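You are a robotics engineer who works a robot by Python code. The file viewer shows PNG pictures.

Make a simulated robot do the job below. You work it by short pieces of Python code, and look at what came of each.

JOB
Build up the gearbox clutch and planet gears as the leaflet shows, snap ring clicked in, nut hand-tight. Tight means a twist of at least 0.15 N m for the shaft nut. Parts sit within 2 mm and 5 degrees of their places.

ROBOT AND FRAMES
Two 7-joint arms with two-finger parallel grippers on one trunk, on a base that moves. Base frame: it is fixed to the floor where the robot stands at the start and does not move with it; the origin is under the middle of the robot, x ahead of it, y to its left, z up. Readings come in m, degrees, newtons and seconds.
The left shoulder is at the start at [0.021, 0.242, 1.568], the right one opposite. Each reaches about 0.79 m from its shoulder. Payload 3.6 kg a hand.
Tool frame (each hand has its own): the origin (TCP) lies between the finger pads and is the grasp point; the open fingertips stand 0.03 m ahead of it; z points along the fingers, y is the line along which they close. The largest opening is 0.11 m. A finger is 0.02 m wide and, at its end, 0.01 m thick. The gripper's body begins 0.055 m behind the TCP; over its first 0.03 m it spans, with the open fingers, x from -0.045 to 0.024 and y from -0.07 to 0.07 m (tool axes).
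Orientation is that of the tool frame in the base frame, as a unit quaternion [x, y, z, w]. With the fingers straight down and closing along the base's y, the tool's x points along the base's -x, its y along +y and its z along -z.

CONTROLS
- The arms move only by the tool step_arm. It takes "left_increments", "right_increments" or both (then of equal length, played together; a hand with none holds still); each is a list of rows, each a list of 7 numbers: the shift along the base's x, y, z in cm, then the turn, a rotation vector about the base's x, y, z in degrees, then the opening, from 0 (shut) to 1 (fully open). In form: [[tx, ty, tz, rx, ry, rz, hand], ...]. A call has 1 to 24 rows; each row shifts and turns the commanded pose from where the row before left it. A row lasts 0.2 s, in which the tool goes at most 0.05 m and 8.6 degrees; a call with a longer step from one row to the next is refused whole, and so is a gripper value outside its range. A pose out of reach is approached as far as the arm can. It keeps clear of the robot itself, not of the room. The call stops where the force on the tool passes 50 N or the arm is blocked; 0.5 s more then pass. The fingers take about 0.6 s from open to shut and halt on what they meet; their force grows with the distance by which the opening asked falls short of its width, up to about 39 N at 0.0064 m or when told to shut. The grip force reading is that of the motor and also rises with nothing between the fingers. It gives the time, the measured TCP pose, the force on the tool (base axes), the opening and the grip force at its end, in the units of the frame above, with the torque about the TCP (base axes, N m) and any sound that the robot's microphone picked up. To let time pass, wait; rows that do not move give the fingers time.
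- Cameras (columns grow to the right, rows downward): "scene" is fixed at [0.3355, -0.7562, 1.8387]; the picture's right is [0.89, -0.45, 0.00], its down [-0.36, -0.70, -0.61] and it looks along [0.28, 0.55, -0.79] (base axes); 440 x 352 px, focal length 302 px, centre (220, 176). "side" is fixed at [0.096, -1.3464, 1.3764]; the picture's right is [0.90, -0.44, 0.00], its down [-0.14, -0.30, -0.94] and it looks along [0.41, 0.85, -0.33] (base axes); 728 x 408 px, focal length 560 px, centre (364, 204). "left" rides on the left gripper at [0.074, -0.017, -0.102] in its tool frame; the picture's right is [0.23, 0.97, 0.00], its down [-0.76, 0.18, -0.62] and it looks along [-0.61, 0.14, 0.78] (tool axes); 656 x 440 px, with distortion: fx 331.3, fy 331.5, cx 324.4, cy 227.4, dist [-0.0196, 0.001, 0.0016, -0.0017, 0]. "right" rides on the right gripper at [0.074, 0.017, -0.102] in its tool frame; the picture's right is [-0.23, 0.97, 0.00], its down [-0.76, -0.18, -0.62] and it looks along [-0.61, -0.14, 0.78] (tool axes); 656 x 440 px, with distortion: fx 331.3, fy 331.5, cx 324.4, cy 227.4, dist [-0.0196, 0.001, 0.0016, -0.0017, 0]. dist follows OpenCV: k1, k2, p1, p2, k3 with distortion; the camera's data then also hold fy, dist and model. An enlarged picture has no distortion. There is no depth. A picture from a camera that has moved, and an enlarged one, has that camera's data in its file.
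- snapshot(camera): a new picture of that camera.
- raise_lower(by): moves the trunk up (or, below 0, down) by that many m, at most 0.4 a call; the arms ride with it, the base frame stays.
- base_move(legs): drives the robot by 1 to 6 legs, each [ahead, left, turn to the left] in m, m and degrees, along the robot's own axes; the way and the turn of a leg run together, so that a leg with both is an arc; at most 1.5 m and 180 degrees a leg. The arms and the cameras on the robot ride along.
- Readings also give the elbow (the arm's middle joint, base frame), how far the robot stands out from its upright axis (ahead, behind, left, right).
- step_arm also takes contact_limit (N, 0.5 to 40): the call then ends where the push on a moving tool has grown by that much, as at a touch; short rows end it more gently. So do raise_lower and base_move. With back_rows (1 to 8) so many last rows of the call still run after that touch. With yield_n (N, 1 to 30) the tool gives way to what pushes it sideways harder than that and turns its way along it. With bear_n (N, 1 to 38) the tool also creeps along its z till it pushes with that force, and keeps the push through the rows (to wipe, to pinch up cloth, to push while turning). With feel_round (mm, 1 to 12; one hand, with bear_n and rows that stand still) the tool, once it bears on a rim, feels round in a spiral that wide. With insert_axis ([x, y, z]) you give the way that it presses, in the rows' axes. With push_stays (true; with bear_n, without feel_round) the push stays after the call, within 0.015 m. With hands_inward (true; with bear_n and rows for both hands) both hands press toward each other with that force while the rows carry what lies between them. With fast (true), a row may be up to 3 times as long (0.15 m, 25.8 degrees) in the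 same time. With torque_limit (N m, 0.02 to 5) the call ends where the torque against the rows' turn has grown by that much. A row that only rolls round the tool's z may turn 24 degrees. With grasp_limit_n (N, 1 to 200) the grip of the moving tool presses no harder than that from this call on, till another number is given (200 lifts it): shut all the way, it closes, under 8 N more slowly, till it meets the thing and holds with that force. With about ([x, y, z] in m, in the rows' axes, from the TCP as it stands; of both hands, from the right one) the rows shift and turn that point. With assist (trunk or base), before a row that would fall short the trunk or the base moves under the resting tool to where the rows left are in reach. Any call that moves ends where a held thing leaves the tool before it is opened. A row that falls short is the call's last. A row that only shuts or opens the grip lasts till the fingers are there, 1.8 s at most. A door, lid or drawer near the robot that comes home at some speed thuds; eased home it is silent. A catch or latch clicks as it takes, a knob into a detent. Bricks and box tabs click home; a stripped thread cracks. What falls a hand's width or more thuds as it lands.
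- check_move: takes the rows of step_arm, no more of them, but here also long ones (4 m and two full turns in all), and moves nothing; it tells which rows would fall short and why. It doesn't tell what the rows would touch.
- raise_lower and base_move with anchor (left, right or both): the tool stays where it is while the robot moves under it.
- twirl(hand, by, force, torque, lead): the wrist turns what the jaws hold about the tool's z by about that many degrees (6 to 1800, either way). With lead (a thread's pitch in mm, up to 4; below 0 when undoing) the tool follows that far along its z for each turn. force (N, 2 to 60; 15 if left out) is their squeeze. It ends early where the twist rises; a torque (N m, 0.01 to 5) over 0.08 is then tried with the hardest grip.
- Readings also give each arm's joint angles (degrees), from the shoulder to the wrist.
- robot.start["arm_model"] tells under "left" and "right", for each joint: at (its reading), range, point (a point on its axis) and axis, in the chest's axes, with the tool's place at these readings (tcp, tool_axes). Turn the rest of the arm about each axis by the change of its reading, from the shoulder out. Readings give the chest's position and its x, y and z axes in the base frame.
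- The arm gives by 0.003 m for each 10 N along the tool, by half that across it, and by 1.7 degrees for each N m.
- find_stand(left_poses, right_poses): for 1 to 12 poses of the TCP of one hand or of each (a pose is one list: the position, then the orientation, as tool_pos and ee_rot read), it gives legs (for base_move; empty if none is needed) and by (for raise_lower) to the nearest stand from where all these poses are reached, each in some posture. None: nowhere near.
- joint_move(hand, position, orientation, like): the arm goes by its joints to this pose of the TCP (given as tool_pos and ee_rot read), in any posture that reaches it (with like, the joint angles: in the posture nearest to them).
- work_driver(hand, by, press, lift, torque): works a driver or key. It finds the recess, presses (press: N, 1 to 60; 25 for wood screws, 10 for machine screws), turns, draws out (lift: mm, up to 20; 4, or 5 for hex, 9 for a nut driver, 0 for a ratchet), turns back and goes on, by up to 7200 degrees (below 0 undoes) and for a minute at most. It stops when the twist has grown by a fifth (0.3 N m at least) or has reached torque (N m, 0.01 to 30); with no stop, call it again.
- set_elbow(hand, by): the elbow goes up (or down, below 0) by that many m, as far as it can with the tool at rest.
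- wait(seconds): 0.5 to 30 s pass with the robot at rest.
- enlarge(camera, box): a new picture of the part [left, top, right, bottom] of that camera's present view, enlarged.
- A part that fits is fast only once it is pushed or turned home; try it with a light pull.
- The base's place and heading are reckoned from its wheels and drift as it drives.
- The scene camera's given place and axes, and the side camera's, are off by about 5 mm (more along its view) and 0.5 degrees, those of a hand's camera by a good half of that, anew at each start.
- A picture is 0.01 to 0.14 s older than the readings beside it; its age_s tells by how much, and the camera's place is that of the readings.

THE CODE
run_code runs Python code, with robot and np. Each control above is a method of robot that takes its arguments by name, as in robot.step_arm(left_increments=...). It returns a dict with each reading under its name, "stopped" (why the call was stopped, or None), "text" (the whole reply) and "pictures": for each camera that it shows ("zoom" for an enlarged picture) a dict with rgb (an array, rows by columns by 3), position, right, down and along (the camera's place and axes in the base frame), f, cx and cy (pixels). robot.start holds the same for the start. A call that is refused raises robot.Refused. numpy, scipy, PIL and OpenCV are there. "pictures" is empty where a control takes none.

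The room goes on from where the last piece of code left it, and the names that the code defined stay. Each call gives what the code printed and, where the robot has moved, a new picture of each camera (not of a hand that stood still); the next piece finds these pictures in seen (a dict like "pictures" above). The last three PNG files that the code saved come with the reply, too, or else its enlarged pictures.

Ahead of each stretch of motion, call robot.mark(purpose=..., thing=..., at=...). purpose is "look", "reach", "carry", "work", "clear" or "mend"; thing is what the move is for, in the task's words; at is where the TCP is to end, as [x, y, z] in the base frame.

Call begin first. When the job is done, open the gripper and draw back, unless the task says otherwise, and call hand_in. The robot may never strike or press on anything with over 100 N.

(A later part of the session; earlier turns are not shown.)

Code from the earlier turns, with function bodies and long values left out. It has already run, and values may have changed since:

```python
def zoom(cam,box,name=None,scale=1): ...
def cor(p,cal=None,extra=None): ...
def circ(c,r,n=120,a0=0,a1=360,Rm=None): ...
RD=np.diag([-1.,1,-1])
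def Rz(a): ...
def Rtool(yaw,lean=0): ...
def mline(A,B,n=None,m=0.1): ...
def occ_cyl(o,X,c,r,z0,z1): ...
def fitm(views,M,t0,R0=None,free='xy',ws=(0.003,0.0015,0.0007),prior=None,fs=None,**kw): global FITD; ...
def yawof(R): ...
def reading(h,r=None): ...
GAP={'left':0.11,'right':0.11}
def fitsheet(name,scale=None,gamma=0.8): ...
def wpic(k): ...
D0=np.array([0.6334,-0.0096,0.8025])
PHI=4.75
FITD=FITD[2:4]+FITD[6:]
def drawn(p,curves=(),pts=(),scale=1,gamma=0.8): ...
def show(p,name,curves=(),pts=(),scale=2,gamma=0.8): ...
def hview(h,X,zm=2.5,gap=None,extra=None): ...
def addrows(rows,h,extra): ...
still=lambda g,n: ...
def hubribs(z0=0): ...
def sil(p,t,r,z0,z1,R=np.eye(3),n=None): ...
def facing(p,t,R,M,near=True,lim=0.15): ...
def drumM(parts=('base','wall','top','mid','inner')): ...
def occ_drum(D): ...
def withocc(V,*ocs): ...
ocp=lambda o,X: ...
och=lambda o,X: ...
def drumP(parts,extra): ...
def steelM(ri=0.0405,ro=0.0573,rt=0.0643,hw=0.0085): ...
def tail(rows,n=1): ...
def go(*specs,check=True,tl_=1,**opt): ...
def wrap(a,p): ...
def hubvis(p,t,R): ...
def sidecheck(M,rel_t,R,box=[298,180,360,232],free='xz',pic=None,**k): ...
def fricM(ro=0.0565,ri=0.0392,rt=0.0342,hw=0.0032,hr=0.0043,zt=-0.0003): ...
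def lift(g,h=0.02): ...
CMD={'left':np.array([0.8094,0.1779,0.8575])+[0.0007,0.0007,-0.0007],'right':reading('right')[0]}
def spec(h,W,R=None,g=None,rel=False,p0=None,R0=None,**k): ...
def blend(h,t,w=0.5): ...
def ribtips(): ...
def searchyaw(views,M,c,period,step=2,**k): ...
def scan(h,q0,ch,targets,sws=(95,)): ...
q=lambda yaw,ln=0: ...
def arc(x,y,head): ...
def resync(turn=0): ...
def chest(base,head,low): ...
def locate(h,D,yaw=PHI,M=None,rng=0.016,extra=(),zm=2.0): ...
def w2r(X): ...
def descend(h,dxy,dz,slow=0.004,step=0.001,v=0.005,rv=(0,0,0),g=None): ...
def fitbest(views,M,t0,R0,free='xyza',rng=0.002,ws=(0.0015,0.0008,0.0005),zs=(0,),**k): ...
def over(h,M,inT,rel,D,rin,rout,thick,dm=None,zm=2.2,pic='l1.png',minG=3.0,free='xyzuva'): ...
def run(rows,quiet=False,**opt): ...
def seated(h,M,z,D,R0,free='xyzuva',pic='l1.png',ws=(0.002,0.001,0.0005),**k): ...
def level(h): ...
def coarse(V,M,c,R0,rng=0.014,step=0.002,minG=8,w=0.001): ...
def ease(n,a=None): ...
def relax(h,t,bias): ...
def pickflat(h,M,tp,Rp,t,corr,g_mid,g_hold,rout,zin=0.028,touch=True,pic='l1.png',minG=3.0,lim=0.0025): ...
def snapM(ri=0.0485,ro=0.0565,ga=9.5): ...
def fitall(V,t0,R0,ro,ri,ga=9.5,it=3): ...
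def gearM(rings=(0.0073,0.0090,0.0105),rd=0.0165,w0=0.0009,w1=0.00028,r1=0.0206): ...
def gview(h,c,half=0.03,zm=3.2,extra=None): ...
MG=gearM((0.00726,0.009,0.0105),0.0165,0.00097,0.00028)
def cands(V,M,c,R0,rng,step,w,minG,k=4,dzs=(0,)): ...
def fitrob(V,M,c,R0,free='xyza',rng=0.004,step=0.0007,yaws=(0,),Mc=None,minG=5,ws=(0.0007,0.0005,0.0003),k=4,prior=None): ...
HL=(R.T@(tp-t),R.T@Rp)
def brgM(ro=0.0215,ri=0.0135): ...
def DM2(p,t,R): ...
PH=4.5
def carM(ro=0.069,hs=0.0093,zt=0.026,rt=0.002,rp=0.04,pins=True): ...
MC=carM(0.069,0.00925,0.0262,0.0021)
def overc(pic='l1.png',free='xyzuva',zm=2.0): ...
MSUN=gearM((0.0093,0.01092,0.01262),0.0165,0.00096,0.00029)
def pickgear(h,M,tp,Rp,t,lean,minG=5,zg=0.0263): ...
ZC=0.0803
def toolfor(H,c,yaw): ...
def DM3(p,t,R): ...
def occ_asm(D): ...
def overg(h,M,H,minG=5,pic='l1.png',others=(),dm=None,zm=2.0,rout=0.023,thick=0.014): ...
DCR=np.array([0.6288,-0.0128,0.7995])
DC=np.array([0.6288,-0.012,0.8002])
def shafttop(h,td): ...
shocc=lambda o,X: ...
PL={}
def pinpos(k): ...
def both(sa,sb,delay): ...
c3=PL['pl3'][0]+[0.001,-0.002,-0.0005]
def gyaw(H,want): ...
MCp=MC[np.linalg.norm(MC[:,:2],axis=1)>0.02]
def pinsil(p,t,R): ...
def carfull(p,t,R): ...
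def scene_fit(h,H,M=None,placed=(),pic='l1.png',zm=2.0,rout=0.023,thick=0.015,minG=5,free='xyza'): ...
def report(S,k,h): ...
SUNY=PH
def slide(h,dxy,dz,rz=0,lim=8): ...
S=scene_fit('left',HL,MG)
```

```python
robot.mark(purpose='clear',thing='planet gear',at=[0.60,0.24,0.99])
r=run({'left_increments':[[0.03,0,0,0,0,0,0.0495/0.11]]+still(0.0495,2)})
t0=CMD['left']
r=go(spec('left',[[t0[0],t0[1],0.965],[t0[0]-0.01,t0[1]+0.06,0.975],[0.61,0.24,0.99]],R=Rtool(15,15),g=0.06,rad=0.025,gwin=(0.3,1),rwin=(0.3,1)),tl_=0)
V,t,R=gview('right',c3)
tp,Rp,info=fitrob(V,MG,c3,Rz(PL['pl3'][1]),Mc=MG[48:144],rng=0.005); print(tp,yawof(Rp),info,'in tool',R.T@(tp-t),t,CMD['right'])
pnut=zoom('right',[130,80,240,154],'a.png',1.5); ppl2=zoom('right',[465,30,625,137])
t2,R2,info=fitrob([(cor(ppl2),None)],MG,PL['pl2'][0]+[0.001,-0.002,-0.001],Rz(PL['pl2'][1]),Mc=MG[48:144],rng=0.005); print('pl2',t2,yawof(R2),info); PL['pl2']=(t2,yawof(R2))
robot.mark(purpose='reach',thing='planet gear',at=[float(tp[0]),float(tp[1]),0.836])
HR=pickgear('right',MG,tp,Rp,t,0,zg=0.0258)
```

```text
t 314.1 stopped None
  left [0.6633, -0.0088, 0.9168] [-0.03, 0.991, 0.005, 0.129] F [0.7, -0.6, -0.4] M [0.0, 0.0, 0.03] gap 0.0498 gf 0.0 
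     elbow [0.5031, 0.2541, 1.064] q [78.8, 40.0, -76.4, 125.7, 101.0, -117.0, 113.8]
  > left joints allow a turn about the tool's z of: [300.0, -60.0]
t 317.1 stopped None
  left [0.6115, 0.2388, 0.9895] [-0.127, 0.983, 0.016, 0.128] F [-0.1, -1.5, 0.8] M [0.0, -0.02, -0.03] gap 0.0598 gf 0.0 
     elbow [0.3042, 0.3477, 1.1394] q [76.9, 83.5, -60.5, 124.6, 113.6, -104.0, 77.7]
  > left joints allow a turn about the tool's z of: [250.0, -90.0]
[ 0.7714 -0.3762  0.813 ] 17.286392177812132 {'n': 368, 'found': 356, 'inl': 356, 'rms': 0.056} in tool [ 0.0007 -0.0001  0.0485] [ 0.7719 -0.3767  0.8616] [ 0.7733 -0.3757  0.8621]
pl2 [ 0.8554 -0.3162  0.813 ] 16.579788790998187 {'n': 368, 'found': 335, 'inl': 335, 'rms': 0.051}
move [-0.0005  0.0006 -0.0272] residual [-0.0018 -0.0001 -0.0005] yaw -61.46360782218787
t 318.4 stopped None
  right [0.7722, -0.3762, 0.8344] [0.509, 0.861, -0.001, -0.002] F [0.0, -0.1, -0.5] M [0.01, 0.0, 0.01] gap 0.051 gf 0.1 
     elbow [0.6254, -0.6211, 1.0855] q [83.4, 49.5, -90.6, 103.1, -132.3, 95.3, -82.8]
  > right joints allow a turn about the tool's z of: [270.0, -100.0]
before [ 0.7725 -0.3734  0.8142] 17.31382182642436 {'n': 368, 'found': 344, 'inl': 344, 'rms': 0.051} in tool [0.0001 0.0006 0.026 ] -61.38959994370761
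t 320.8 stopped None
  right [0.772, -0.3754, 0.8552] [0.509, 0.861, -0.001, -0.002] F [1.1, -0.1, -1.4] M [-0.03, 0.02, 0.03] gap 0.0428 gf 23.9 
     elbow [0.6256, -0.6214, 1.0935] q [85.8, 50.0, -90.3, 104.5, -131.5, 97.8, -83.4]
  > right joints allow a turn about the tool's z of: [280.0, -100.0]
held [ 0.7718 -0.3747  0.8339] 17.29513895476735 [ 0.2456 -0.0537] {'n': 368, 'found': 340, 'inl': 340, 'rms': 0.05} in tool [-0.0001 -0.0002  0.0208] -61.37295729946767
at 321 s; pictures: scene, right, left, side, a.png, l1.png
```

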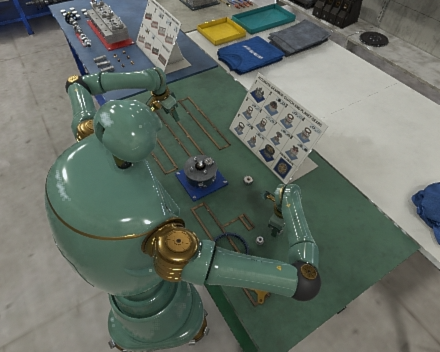

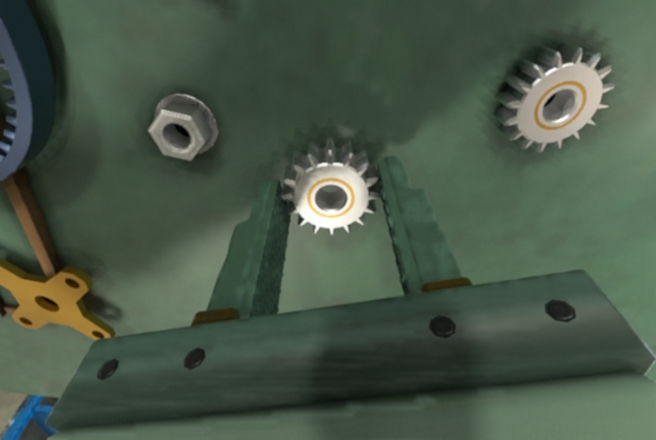

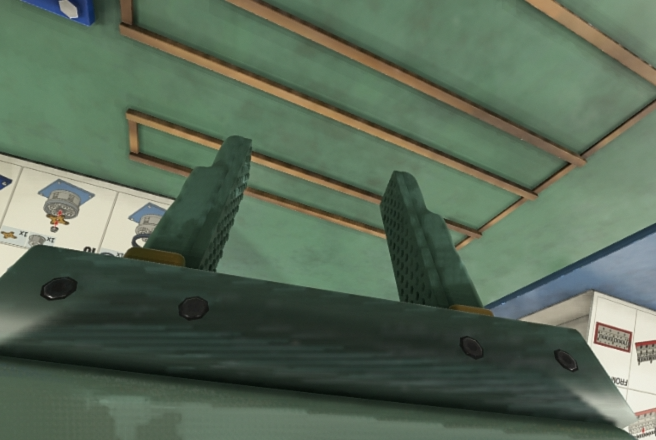

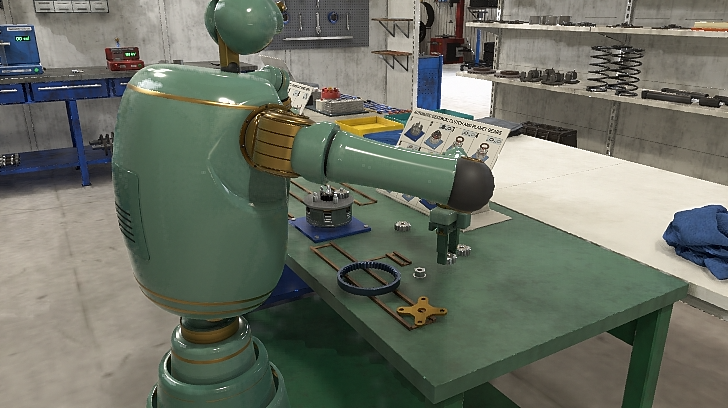

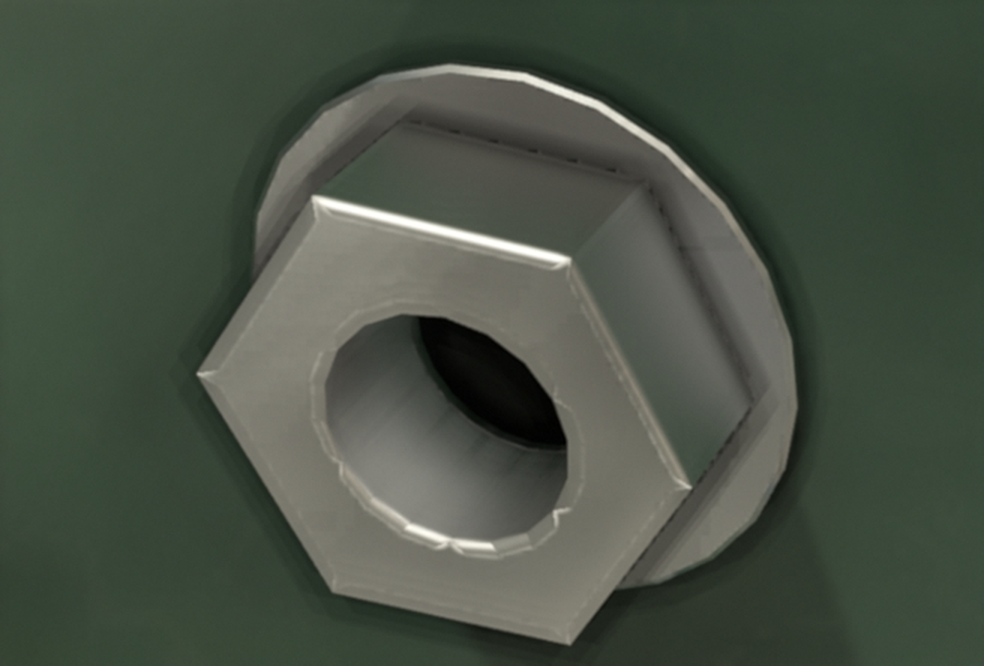

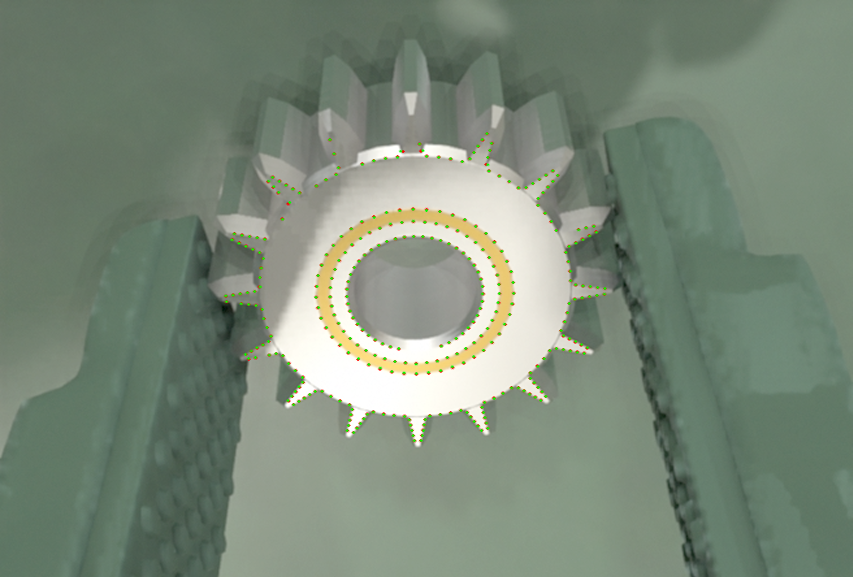

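```python
SUNY=PH+0.4
def carryplanet(k,want,via):
    gy=gyaw(HR,want)-0.4; tg,Rg=toolfor(HR,np.r_[DCR[:2],0]+pinpos(k)+[0,0,0.7995+0.1275],gy); print(gy,tg,yawof(Rg@RD))
    robot.mark(purpose='carry',thing='planet gear',at=[float(tg[0]),float(tg[1]),float(tg[2]-0.032)])
    return go(spec('right',via(CMD['right'],tg)+[tg],R=Rg,rad=0.02,v=0.04,rwin=(0.05,0.85)))
r=carryplanet(1,PH-90,lambda t0,tg:[[t0[0]-0.015,t0[1]+0.04,0.90],[0.665,-0.09,0.966],[tg[0]+0.002,tg[1]-0.006,0.965]])
S=scene_fit('right',HR,MG,placed=[0]); d,e=report(S,1,'right')
```

```text
-7.15 [0.626  0.0272 0.9478] -85.81763170314576
t 324.4 stopped None
  right [0.6244, 0.029, 0.9485] [0.68, 0.733, -0.002, -0.004] F [0.9, 0.3, -1.1] M [0.0, 0.0, -0.03] gap 0.0428 gf 23.6 
     elbow [0.6347, -0.2597, 1.1214] q [93.8, -19.6, -85.2, 68.4, -136.1, 115.2, -35.2]
  > right joints allow a turn about the tool's z of: [220.0, -140.0]
part yaw -7.32 tilt [ 0.22 -0.19] 346 348 slip [ 0.13 -0.   -0.25]
carrier [0.6432 0.0503 0.971 ] yaw 84.60 [0. 0.] 15 20 0.085
sun - carrier [ 0.95  1.64 17.39] yaw -77.38 {'n': 187, 'found': 93, 'inl': 91, 'rms': 0.146}
part - pin [ 20.45 -26.1  -43.17] sun off -9.88 planet off 9.32 mesh error -0.56 tool [0.6242 0.0279 0.9484] read [0.6244 0.029  0.9485] cmd [0.626  0.0272 0.9478]
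at 324 s; pictures: scene, right, side, l1.png
```

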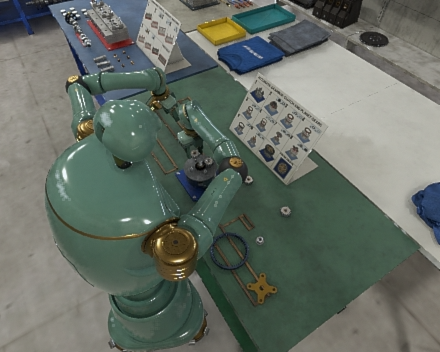

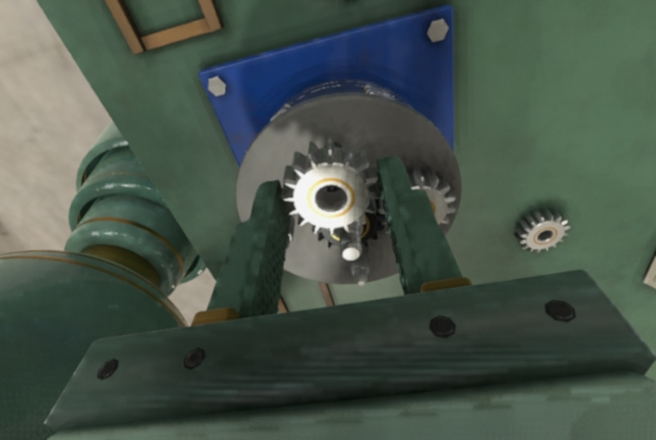

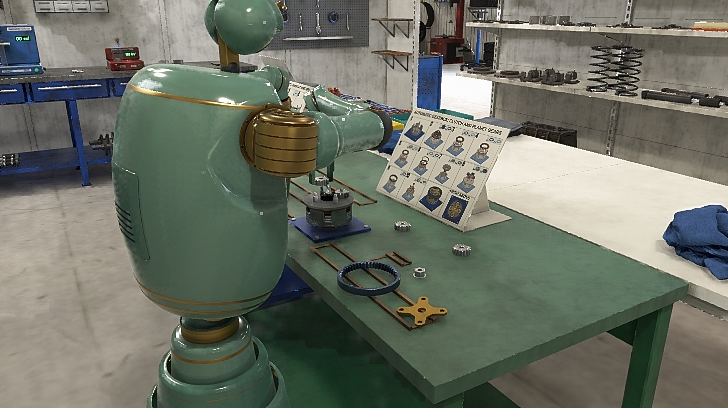

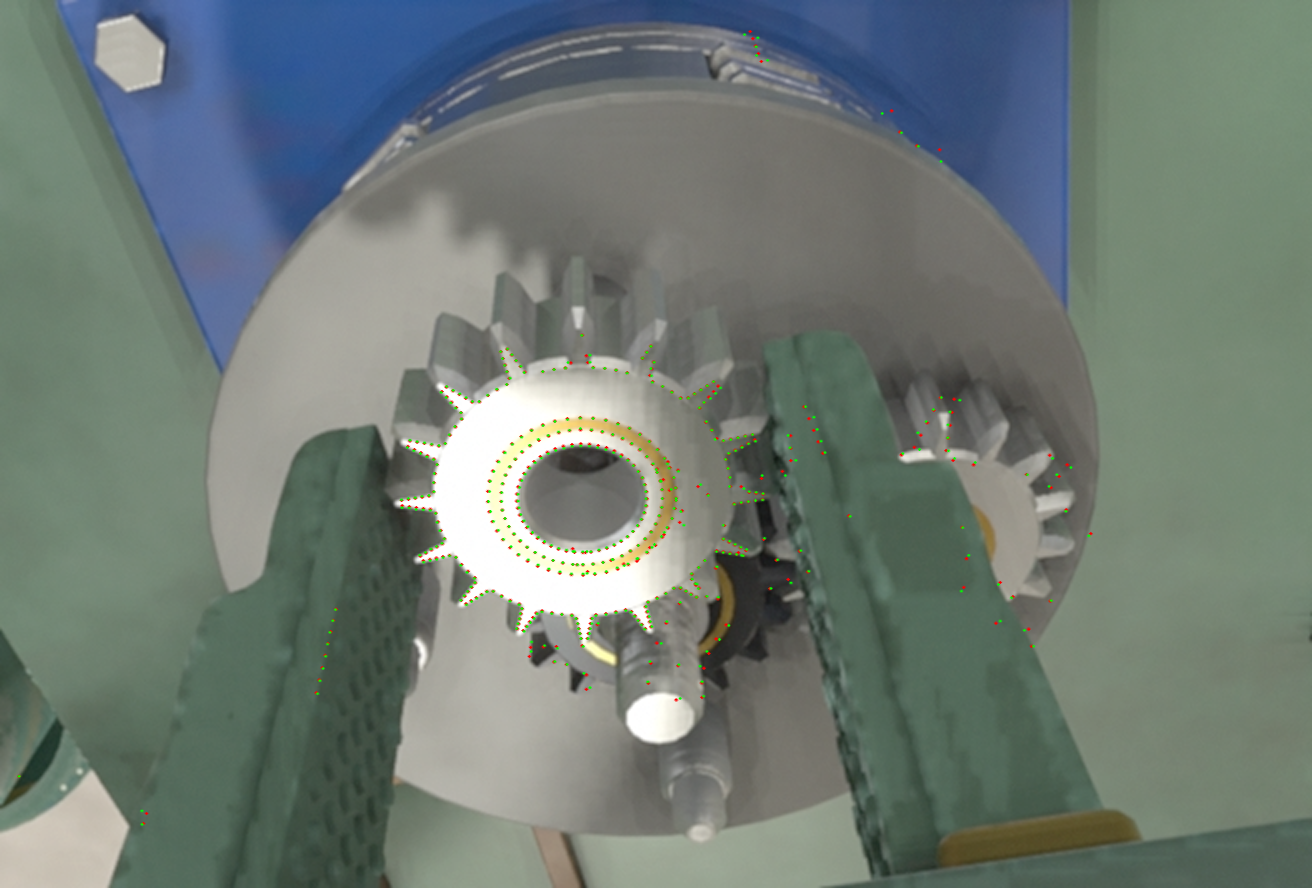

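```python
def scene_fit(h,H,M=None,placed=(),pic='l1.png',zm=2.0,rout=0.023,thick=0.015,minG=5,cy=None,sun=True):
    t,R=reading(h); c=t+R@H[0]
    V,t,R=hview(h,np.vstack([circ(DC+[0,0,0.08],0.075),circ(c,0.03)]),zm); c=t+R@H[0]; Rp=R@H[1]; oa=occ_asm(DC); F=[]
    tp,Rp,info=fitm(withocc(V,oa),M,c,Rp,free='xyzuva',ws=(0.0006,0.0004),minG=minG); print('part yaw %.2f'%yawof(Rp),'tilt',np.degrees(Rp[:2,2]).round(2),info['inl'],info['found'],'slip',(R.T@(tp-c)*1000).round(2)); F.append(list(FITD))
    ocp=lambda o,X:(X[:,2]<c[2])&occ_cyl(o,X,c,rout,c[2]-thick,c[2])
    oo=[(lambda o,X,q_=q_:(X[:,2]<DC[2]+0.094)&occ_cyl(o,X,DC+q_,0.023,DC[2]+0.081,DC[2]+0.0955)) for q_ in [np.zeros(3)]+[pinpos(k) for k in placed]]
    tc,Rc,info=fitbest(withocc(V,ocp,oa,*oo),carfull,DC+[0,0,ZC],Rz(CY if cy is None else cy),free='xyz',minG=3.0,rng=0.0012); print('carrier',tc,'yaw %.2f'%yawof(Rc),info['inl'],info['found'],info['rms']); F.append(list(FITD))
    try:
        ts_,Rs_,info=fitrob(withocc(V,ocp,oa),MSUN,tc+[0,0,0.0143],Rz(SUNY),Mc=MSUN[48:144],rng=0.0007,minG=2.5,yaws=(-2,0,2),k=2,free='xya'); print('sun - carrier',((ts_-tc)*1000).round(2),'yaw %.2f'%(yawof(Rs_)-yawof(Rc)),info); F.append(list(FITD))
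    except Exception as e_: ts_,Rs_=tc,Rz(SUNY)
    for k in placed:
        try:
            pin=tc+Rc@Rz(90*k)@[0.04,0,0.0143]; t_,R_,info=fitrob(withocc(V,ocp,oa),MG,pin,Rz(2*CY-SUNY+11.25),rng=0.0007,yaws=(-2,0,2),k=2,free='xya'); print('  planet',k,((t_-pin)*1000).round(2),'off %.2f'%((yawof(R_)-yawof(Rc))%22.5-11.25),info); F.append(list(FITD))
        except Exception as e_: print('  planet',k,'not seen')
    globals()['FITD']=[(F[0][i][0],np.vstack([f[i][1] for f in F]),np.vstack([f[i][2] for f in F])) for i in range(len(F[0]))]
    if pic: fitsheet(pic,gamma=0.7)
    return dict(tp=tp,Rp=Rp,tc=tc,Rc=Rc,ts=ts_,Rs=Rs_,t=t,R=R,V=V,c=c)
def sidecar(name='s.png'):
    sp=cor(zoom('side',[303,174,355,212],name,1.5))
    oo=[(lambda o,X,q_=q_:(X[:,2]<D0[2]+0.094)&occ_cyl(o,X,D0+q_,0.023,D0[2]+0.081,D0[2]+0.0955)) for q_ in [np.zeros(3)]+[pinpos(k) for k in PLACED]]
    tcw,Rcw,info=fitm(withocc([(sp,None)],*oo),carfull,D0+[0,0,0.081],Rz(PHI-0.3),free='xza',ws=(0.001,0.0006,0.0004),minG=5); print('side carrier',(tcw-D0)*1000,'yaw %.2f'%(yawof(Rcw)+PH-PHI),info['inl'],info['found'],info['sd'])
    return sp,tcw,Rcw
PLACED=[0]
sp,tcw,Rcw=sidecar(); CY=yawof(Rcw)+PH-PHI
S=scene_fit('right',HR,MG,placed=[0]); d,e=report(S,1,'right')
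def sidepart(sp,tcw,Rcw,S,k):
    pin=tcw+Rcw@Rz(90*k)@[0.04,0,0]; z=(S['tp']-S['tc'])[2]
    def Mside(p,t,R):
        o=R.T@(np.array(p['position'])-t); L=[]
        for j in range(16):
            a=np.radians(22.5*j); rad=np.array([np.cos(a),np.sin(a),0])
            if rad@o/np.linalg.norm(o[:2])>-0.15:
                for s in(1,-1): q_=rad*0.0219+s*np.array([-rad[1],rad[0],0])*0.0007; L.append(mline(q_+[0,0,-0.012],q_+[0,0,-0.0025],n=5))
        return np.vstack(L+[MG[48:144]])
    t_,R_,info=fitrob([(sp,None)],Mside,pin+[0,0,z],Rz(yawof(S['Rp'])+PHI-PH),Mc=MG[48:144],free='x',rng=0.0014,ws=(0.0005,0.0004),k=9); rt=np.array(sp['right']); print('side: part-pin along',rt[:2].round(2),'%.2f'%((t_-pin)[:2]@rt[:2]*1000),'hand says %.2f'%((S['tp']-S['tc']-S['Rc']@Rz(90*k)@[0.04,0,0])[:2]@rt[:2]*1000),info)
sidepart(sp,tcw,Rcw,S,1); fitsheet('a.png',scale=1.5)
```

```text
side carrier [-0.2756  0.     80.5419] yaw 4.66 185 193 [0.04 0.03 0.08]
part yaw -7.30 tilt [ 0.19 -0.2 ] 346 349 slip [ 0.1  -0.01 -0.2 ]
carrier [ 0.6286 -0.0124  0.8802] yaw 4.66 74 79 0.132
sun - carrier [-0.14 -0.78 14.3 ] yaw 3.52 {'n': 72, 'found': 40, 'inl': 35, 'rms': 0.148}
  planet 0 [ 0.54 -0.46  0.  ] off -0.98 {'n': 51, 'found': 26, 'inl': 24, 'rms': 0.142}
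part - pin [-1.59  0.46 47.6 ] sun off 3.52 planet off -0.71 mesh error 2.81 tool [0.6242 0.0279 0.9484] read [0.6244 0.029  0.9485] cmd [0.626  0.0272 0.9478]
side: part-pin along [ 0.9  -0.43] -1.70 hand says -1.63 {'n': 186, 'found': 109, 'inl': 105, 'rms': 0.139}
at 324 s; pictures: s.png, l1.png, a.png
```

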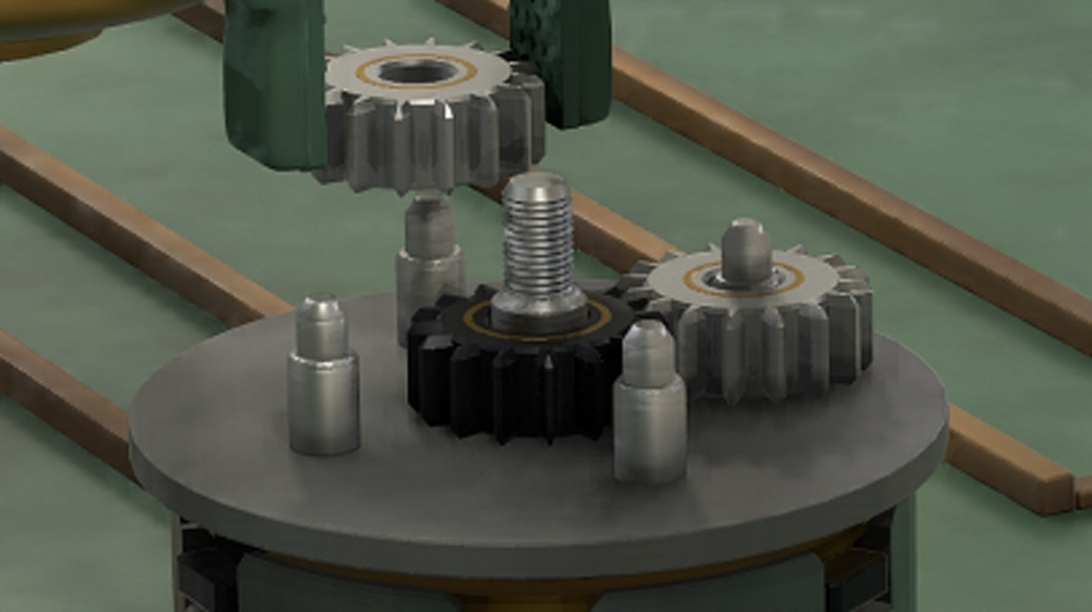

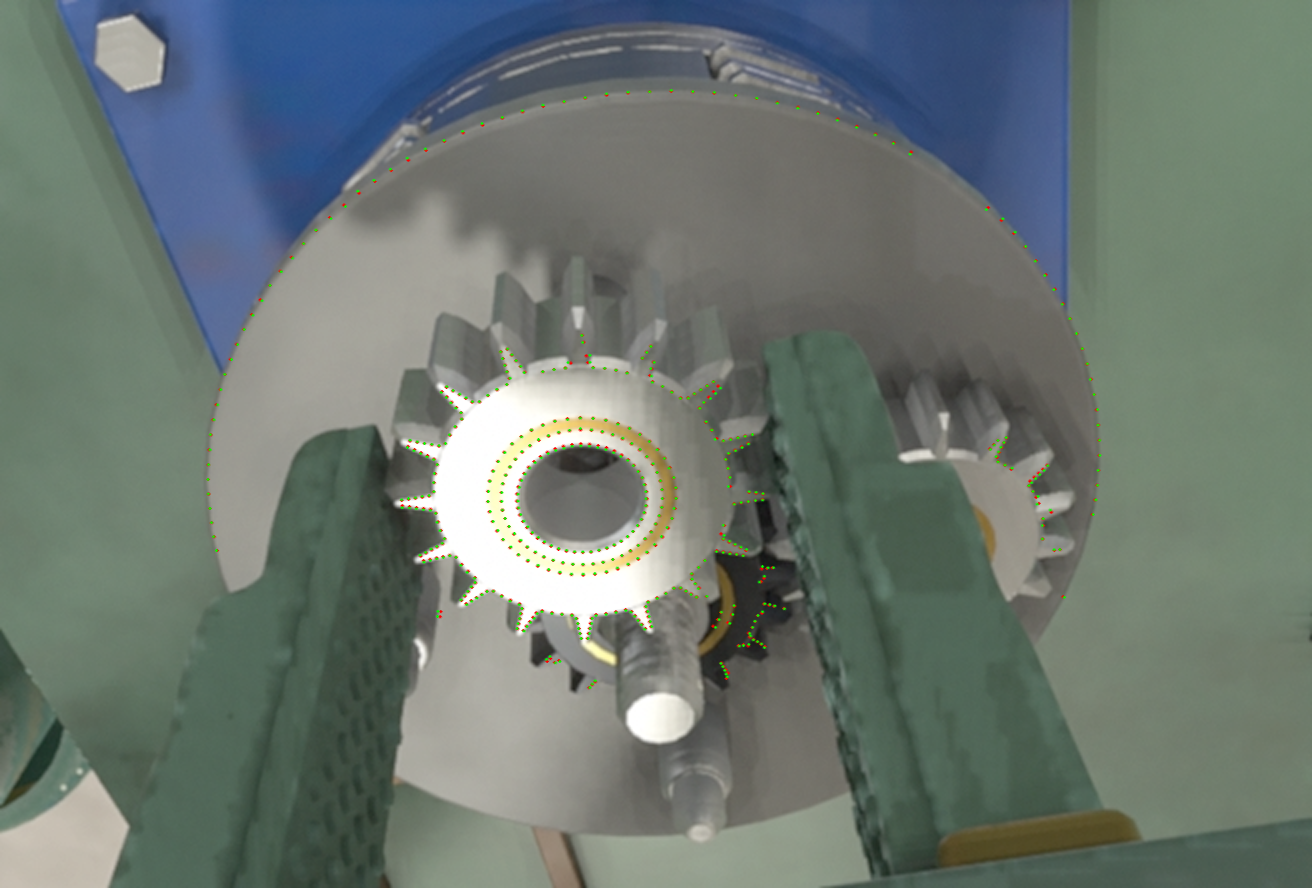

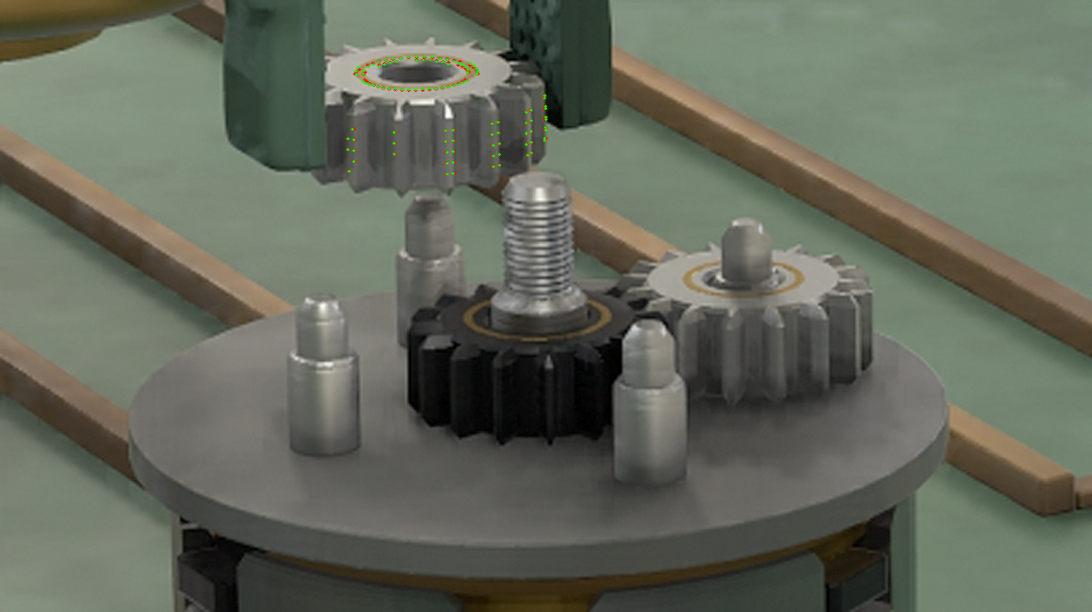

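```python
r=run(tail(descend('right',(0.0007,0.0),-0.0155,slow=0.003,step=0.0015,v=0.004,rv=(0,0,0.3)),1),contact_limit=5)
sp,tcw,Rcw=sidecar(); CY=yawof(Rcw)+PH-PHI
S=scene_fit('right',HR,MG,placed=[0],pic=None); d,e=report(S,1,'right'); sidepart(sp,tcw,Rcw,S,1)
```

```text
t 326.0 stopped None
  right [0.6245, 0.0273, 0.9323] [0.678, 0.735, -0.002, -0.005] F [0.3, -0.3, -1.2] M [-0.03, 0.0, 0.01] gap 0.0428 gf 24.4 
     elbow [0.6323, -0.2659, 1.1056] q [91.1, -19.5, -85.1, 68.2, -138.7, 115.1, -36.2]
  > right joints allow a turn about the tool's z of: [220.0, -140.0]
side carrier [-0.2529  0.     80.556 ] yaw 4.61 180 186 [0.04 0.03 0.08]
part yaw -6.62 tilt [ 0.21 -0.25] 347 352 slip [ 0.08  0.   -0.17]
carrier [ 0.6294 -0.0116  0.8798] yaw 4.61 70 76 0.125
sun - carrier [ 0.46 -0.43 14.3 ] yaw 2.64 {'n': 125, 'found': 61, 'inl': 48, 'rms': 0.159}
  planet 0 [ 0.24 -1.77  0.  ] off 0.03 {'n': 43, 'found': 31, 'inl': 31, 'rms': 0.094}
part - pin [-1.24 -0.39 32.81] sun off 2.64 planet off 0.02 mesh error 2.67 tool [0.6254 0.0279 0.9332] read [0.6245 0.0273 0.9323] cmd [0.6267 0.0272 0.9323]
side: part-pin along [ 0.9  -0.43] -1.11 hand says -0.95 {'n': 186, 'found': 123, 'inl': 115, 'rms': 0.134}
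at 326 s; pictures: scene, right, side, s.png
```

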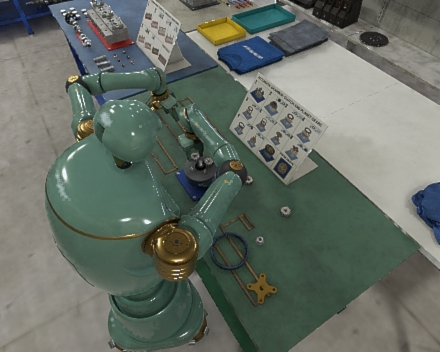

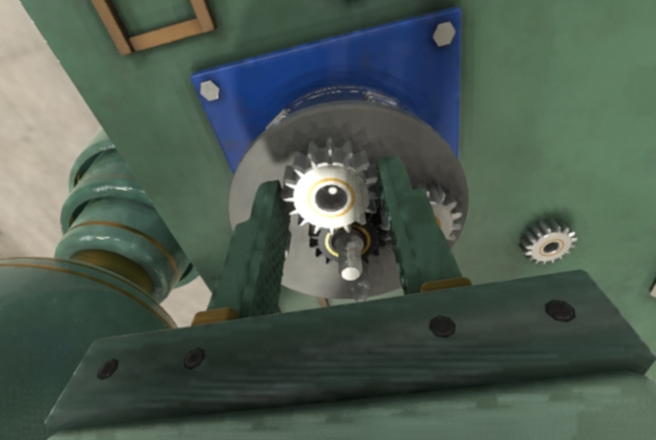

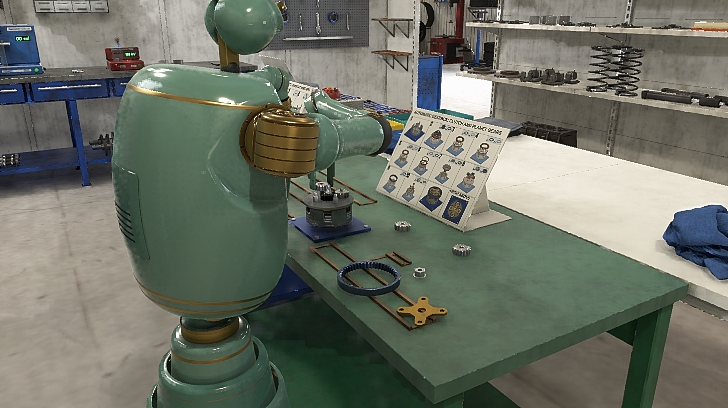

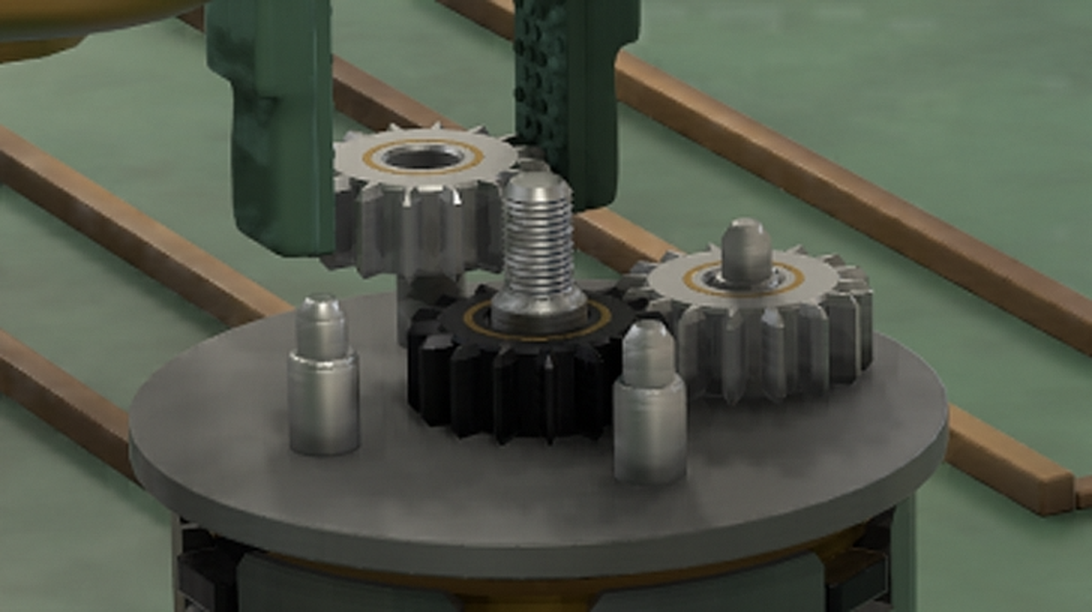

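```python
r=slide('right',(0.0009,0.0003),-0.0186,-0.2)
sp,tcw,Rcw=sidecar(); CY=yawof(Rcw)+PH-PHI
S=scene_fit('right',HR,MG,placed=[0],pic=None); d,e=report(S,1,'right')
```

```text
t 329.2 stopped stopped in row 13 (right hand): the force on the tool changed by as much as was asked; the commanded pose now lies on the row's line, as far along as the tool got
  right [0.6252, 0.0278, 0.9163] [0.678, 0.735, -0.001, -0.003] F [-0.9, -2.1, -0.9] M [-0.03, 0.01, -0.01] gap 0.0428 gf 23.3 
     elbow [0.6297, -0.2627, 1.1009] q [89.4, -19.7, -86.4, 67.3, -139.0, 113.2, -35.7]
  > right joints allow a turn about the tool's z of: [220.0, -140.0]
  > stopped in row 13 (right hand): the force on the tool changed by as much as was asked; the commanded pose now lies on the row's line, as far along as the tool got
side carrier [-0.2853  0.     80.5367] yaw 4.39 169 182 [0.05 0.03 0.11]
part yaw -6.80 tilt [0.15 0.34] 546 549 slip [ 0.13 -0.02 -0.3 ]
carrier [ 0.6288 -0.0126  0.8798] yaw 4.39 122 132 0.122
sun - carrier [-0.68 -0.84 14.3 ] yaw -3.78 {'n': 254, 'found': 141, 'inl': 138, 'rms': 0.121}
  planet 0 [-0.53  1.63  0.  ] off -1.93 {'n': 58, 'found': 36, 'inl': 36, 'rms': 0.106}
part - pin [-0.35 -0.05 15.67] sun off -3.78 planet off 0.06 mesh error -3.72 tool [0.6258 0.0272 0.9159] read [0.6252 0.0278 0.9163] cmd [0.6276 0.0275 0.9163]
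at 329 s; pictures: scene, right, side, s.png
```

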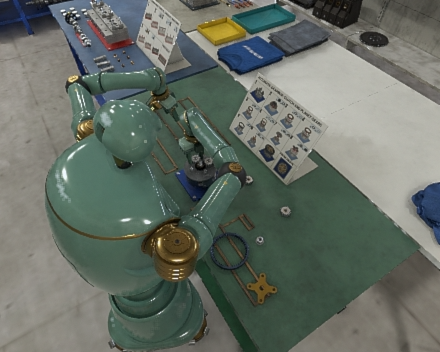

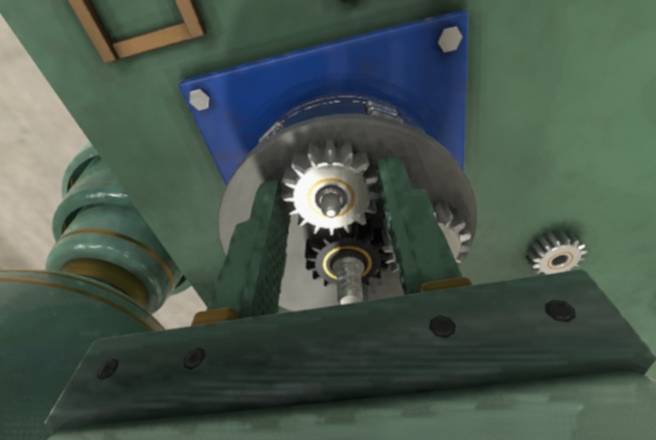

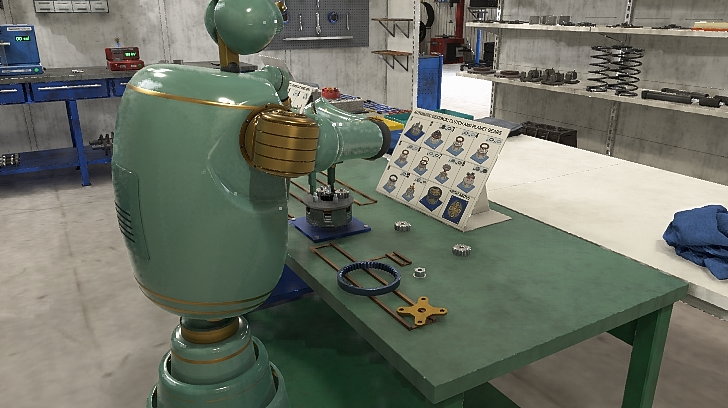

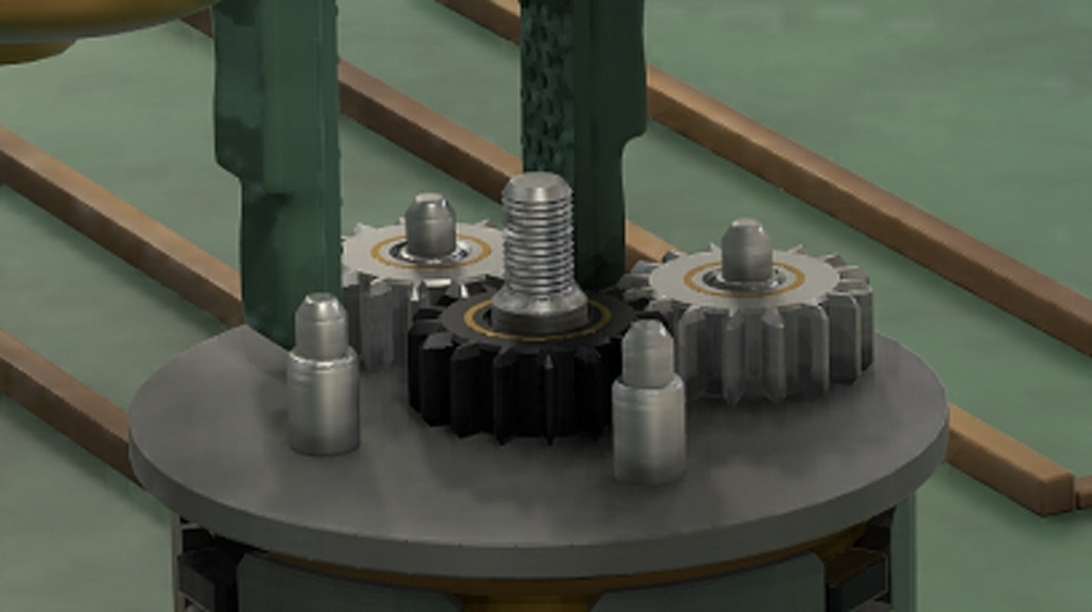

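```python
def leave_and_fetch(nm,yaw0,via):
    robot.mark(purpose='clear',thing='planet gear',at=[float(CMD['right'][0]),float(CMD['right'][1]),0.965])
    r=run({'right_increments':still(0.0495,3)},quiet=True)
    c,ph=PL[nm]; yaw=yaw0+((ph-11.25-yaw0+11.25)%22.5-11.25); tg=np.array([c[0]+0.0008,c[1]+0.0003,0.8135+0.0213+0.026]); t0=CMD['right']
    robot.mark(purpose='reach',thing='planet gear',at=[float(c[0]),float(c[1]),0.835])
    r=go(spec('right',via(t0,tg)+[tg],R=Rtool(yaw),g=0.056,rad=0.02,v=0.04,gwin=(0.25,0.8),rwin=(0.2,0.95)))
    V,t,R=gview('right',c)
    tp,Rp,info=fitrob(V,MG,c,Rz(ph),Mc=MG[48:144],rng=0.005); print(tp,yawof(Rp),info,'in tool',R.T@(tp-t),t,CMD['right'])
    assert info['inl']>250
    return pickgear('right',MG,tp,Rp,t,0,zg=0.0258)
HR=leave_and_fetch('pl2',-85,lambda t0,tg:[[t0[0],t0[1],0.968],[0.70,-0.08,0.968],[tg[0]-0.02,tg[1]+0.03,0.89]])
PLACED=[0,1]; sp,tcw,Rcw=sidecar()
```

```text
t 334.4 stopped None
  right [0.8564, -0.3168, 0.8609] [0.674, 0.739, 0.0, -0.002] F [-0.5, 0.6, -0.1] M [0.01, -0.01, 0.02] gap 0.0555 gf 0.1 
     elbow [0.6674, -0.5354, 1.0881] q [86.7, 32.5, -86.3, 77.7, -131.6, 101.2, -71.5]
  > right joints allow a turn about the tool's z of: [260.0, -110.0]
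[ 0.8546 -0.3157  0.8151] 16.657436750926188 {'n': 368, 'found': 366, 'inl': 366, 'rms': 0.064} in tool [ 0.0006 -0.0015  0.0468] [ 0.8564 -0.3161  0.8618] [ 0.8562 -0.3159  0.8608]
move [-0.0018  0.0005 -0.0255] residual [ 0.0002 -0.0006  0.0006] yaw -84.5925632490738
t 335.8 stopped None
  right [0.8538, -0.3157, 0.8352] [0.673, 0.739, 0.0, 0.001] F [0.1, 0.0, -0.1] M [0.02, -0.01, 0.01] gap 0.0507 gf 0.0 
     elbow [0.6672, -0.529, 1.0713] q [83.9, 31.7, -86.6, 76.4, -132.4, 98.1, -70.3]
  > right joints allow a turn about the tool's z of: [260.0, -110.0]
before [ 0.8534 -0.3151  0.8129] 16.545859928822527 {'n': 368, 'found': 353, 'inl': 353, 'rms': 0.059} in tool [-0.0008  0.0004  0.0254] -84.86353540494368
t 338.0 stopped None
  right [0.8543, -0.3153, 0.8544] [0.673, 0.739, -0.001, 0.0] F [0.3, -0.1, -1.9] M [0.0, 0.02, 0.02] gap 0.0429 gf 23.8 
     elbow [0.6688, -0.5371, 1.0826] q [86.2, 32.3, -86.8, 77.7, -131.7, 100.3, -70.8]
  > right joints allow a turn about the tool's z of: [260.0, -110.0]
held [ 0.8532 -0.3164  0.8333] 16.588876354862922 [ 0.0543 -0.1746] {'n': 368, 'found': 360, 'inl': 360, 'rms': 0.053} in tool [-0.0008 -0.0002  0.0211] -84.85439565309143
side carrier [-0.2592  0.     80.5335] yaw 4.38 168 178 [0.05 0.03 0.12]
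at 338 s; pictures: scene, right, side, l1.png, s.png
```

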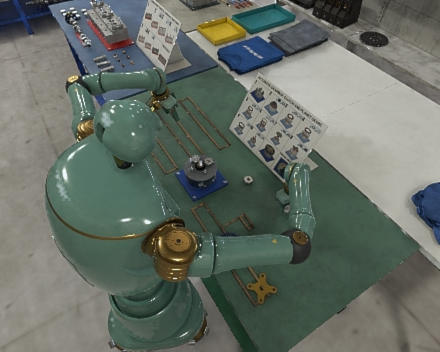

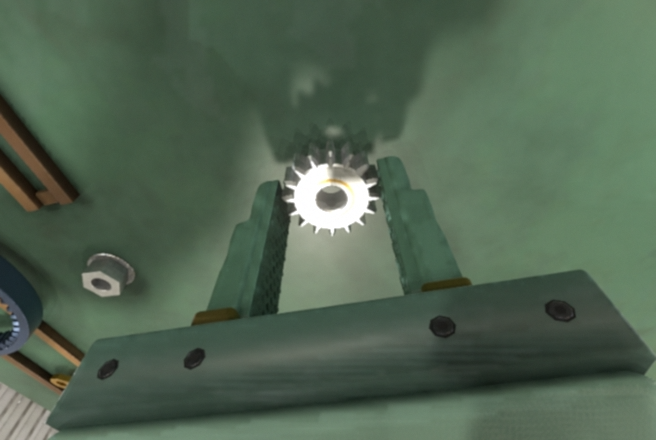

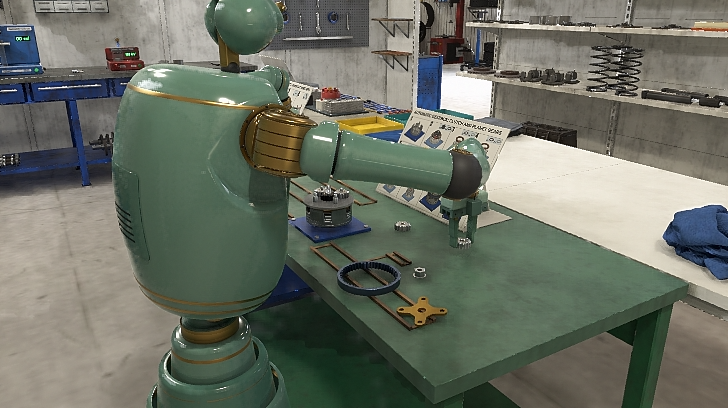

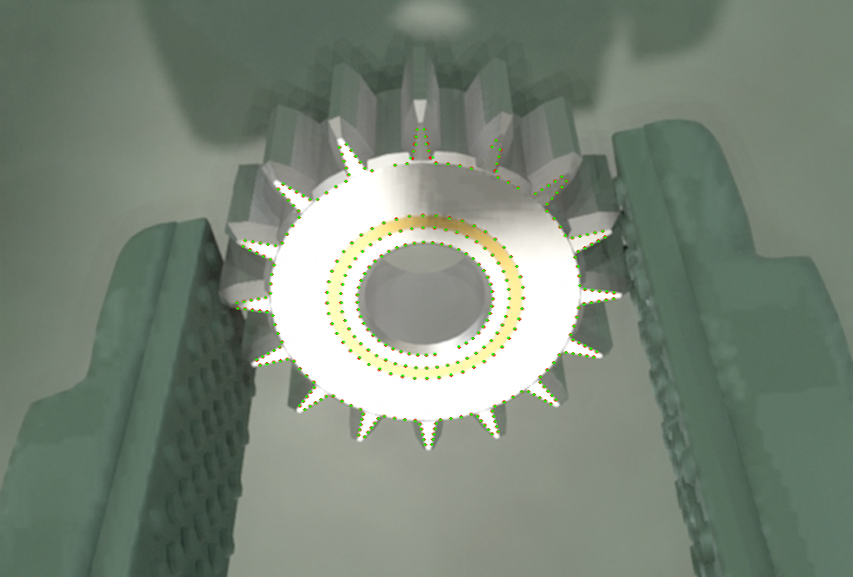

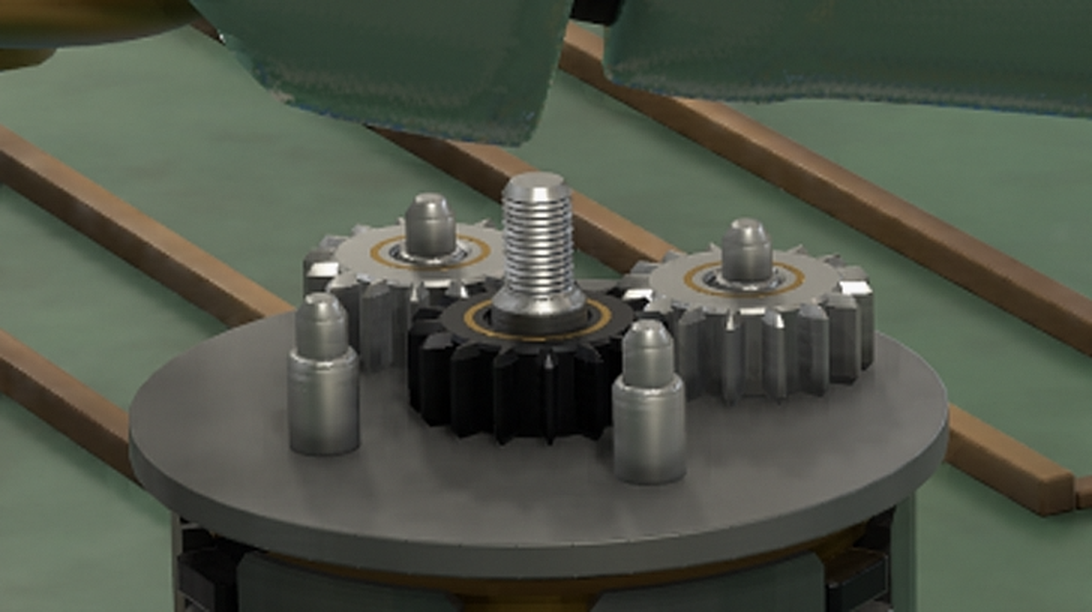

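```python
DCR=np.array([0.6296,-0.0125,0.7995]); CY=4.4; SUNY=4.8
r=carryplanet(3,PH-90,lambda t0,tg:[[t0[0]-0.03,t0[1]+0.035,0.895],[tg[0]+0.035,tg[1]-0.04,0.962]])
sp,tcw,Rcw=sidecar(); CY=yawof(Rcw)+PH-PHI
S=scene_fit('right',HR,MG,placed=[0,1]); d,e=report(S,3,'right'); sidepart(sp,tcw,Rcw,S,3)
```

```text
-344.65 [ 0.6329 -0.0515  0.9481] -86.09343433879114
t 341.1 stopped None
  right [0.6305, -0.0506, 0.9468] [0.684, 0.73, -0.001, 0.004] F [0.2, -0.9, -2.1] M [0.0, 0.01, 0.0] gap 0.0429 gf 23.9 
     elbow [0.6716, -0.3365, 1.1135] q [92.4, -4.5, -84.8, 90.0, -138.0, 118.5, -30.1]
  > right joints allow a turn about the tool's z of: [220.0, -150.0]
side carrier [-0.2281  0.     80.5467] yaw 4.31 139 152 [0.06 0.04 0.14]
part yaw 15.13 tilt [-0.05  0.35] 529 530 slip [ 0.34  0.08 -0.62]
carrier [ 0.6273 -0.0111  0.8803] yaw 4.31 158 180 0.096
sun - carrier [-0.41 -0.88 14.3 ] yaw 0.63 {'n': 612, 'found': 382, 'inl': 380, 'rms': 0.077}
  planet 0 [-0.11 -0.02  0.  ] off -0.61 {'n': 684, 'found': 366, 'inl': 364, 'rms': 0.09}
  planet 1 [-0.45  0.64  0.  ] off 0.22 {'n': 726, 'found': 122, 'inl': 122, 'rms': 0.062}
part - pin [-0.2   0.65 46.22] sun off 0.63 planet off -0.43 mesh error 0.20 tool [ 0.6301 -0.0498  0.947 ] read [ 0.6305 -0.0506  0.9468] cmd [ 0.6329 -0.0515  0.9481]
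side: part-pin along [ 0.9  -0.43] -0.72 hand says -0.46 {'n': 186, 'found': 135, 'inl': 119, 'rms': 0.149}
at 341 s; pictures: scene, right, side, s.png, l1.png
```

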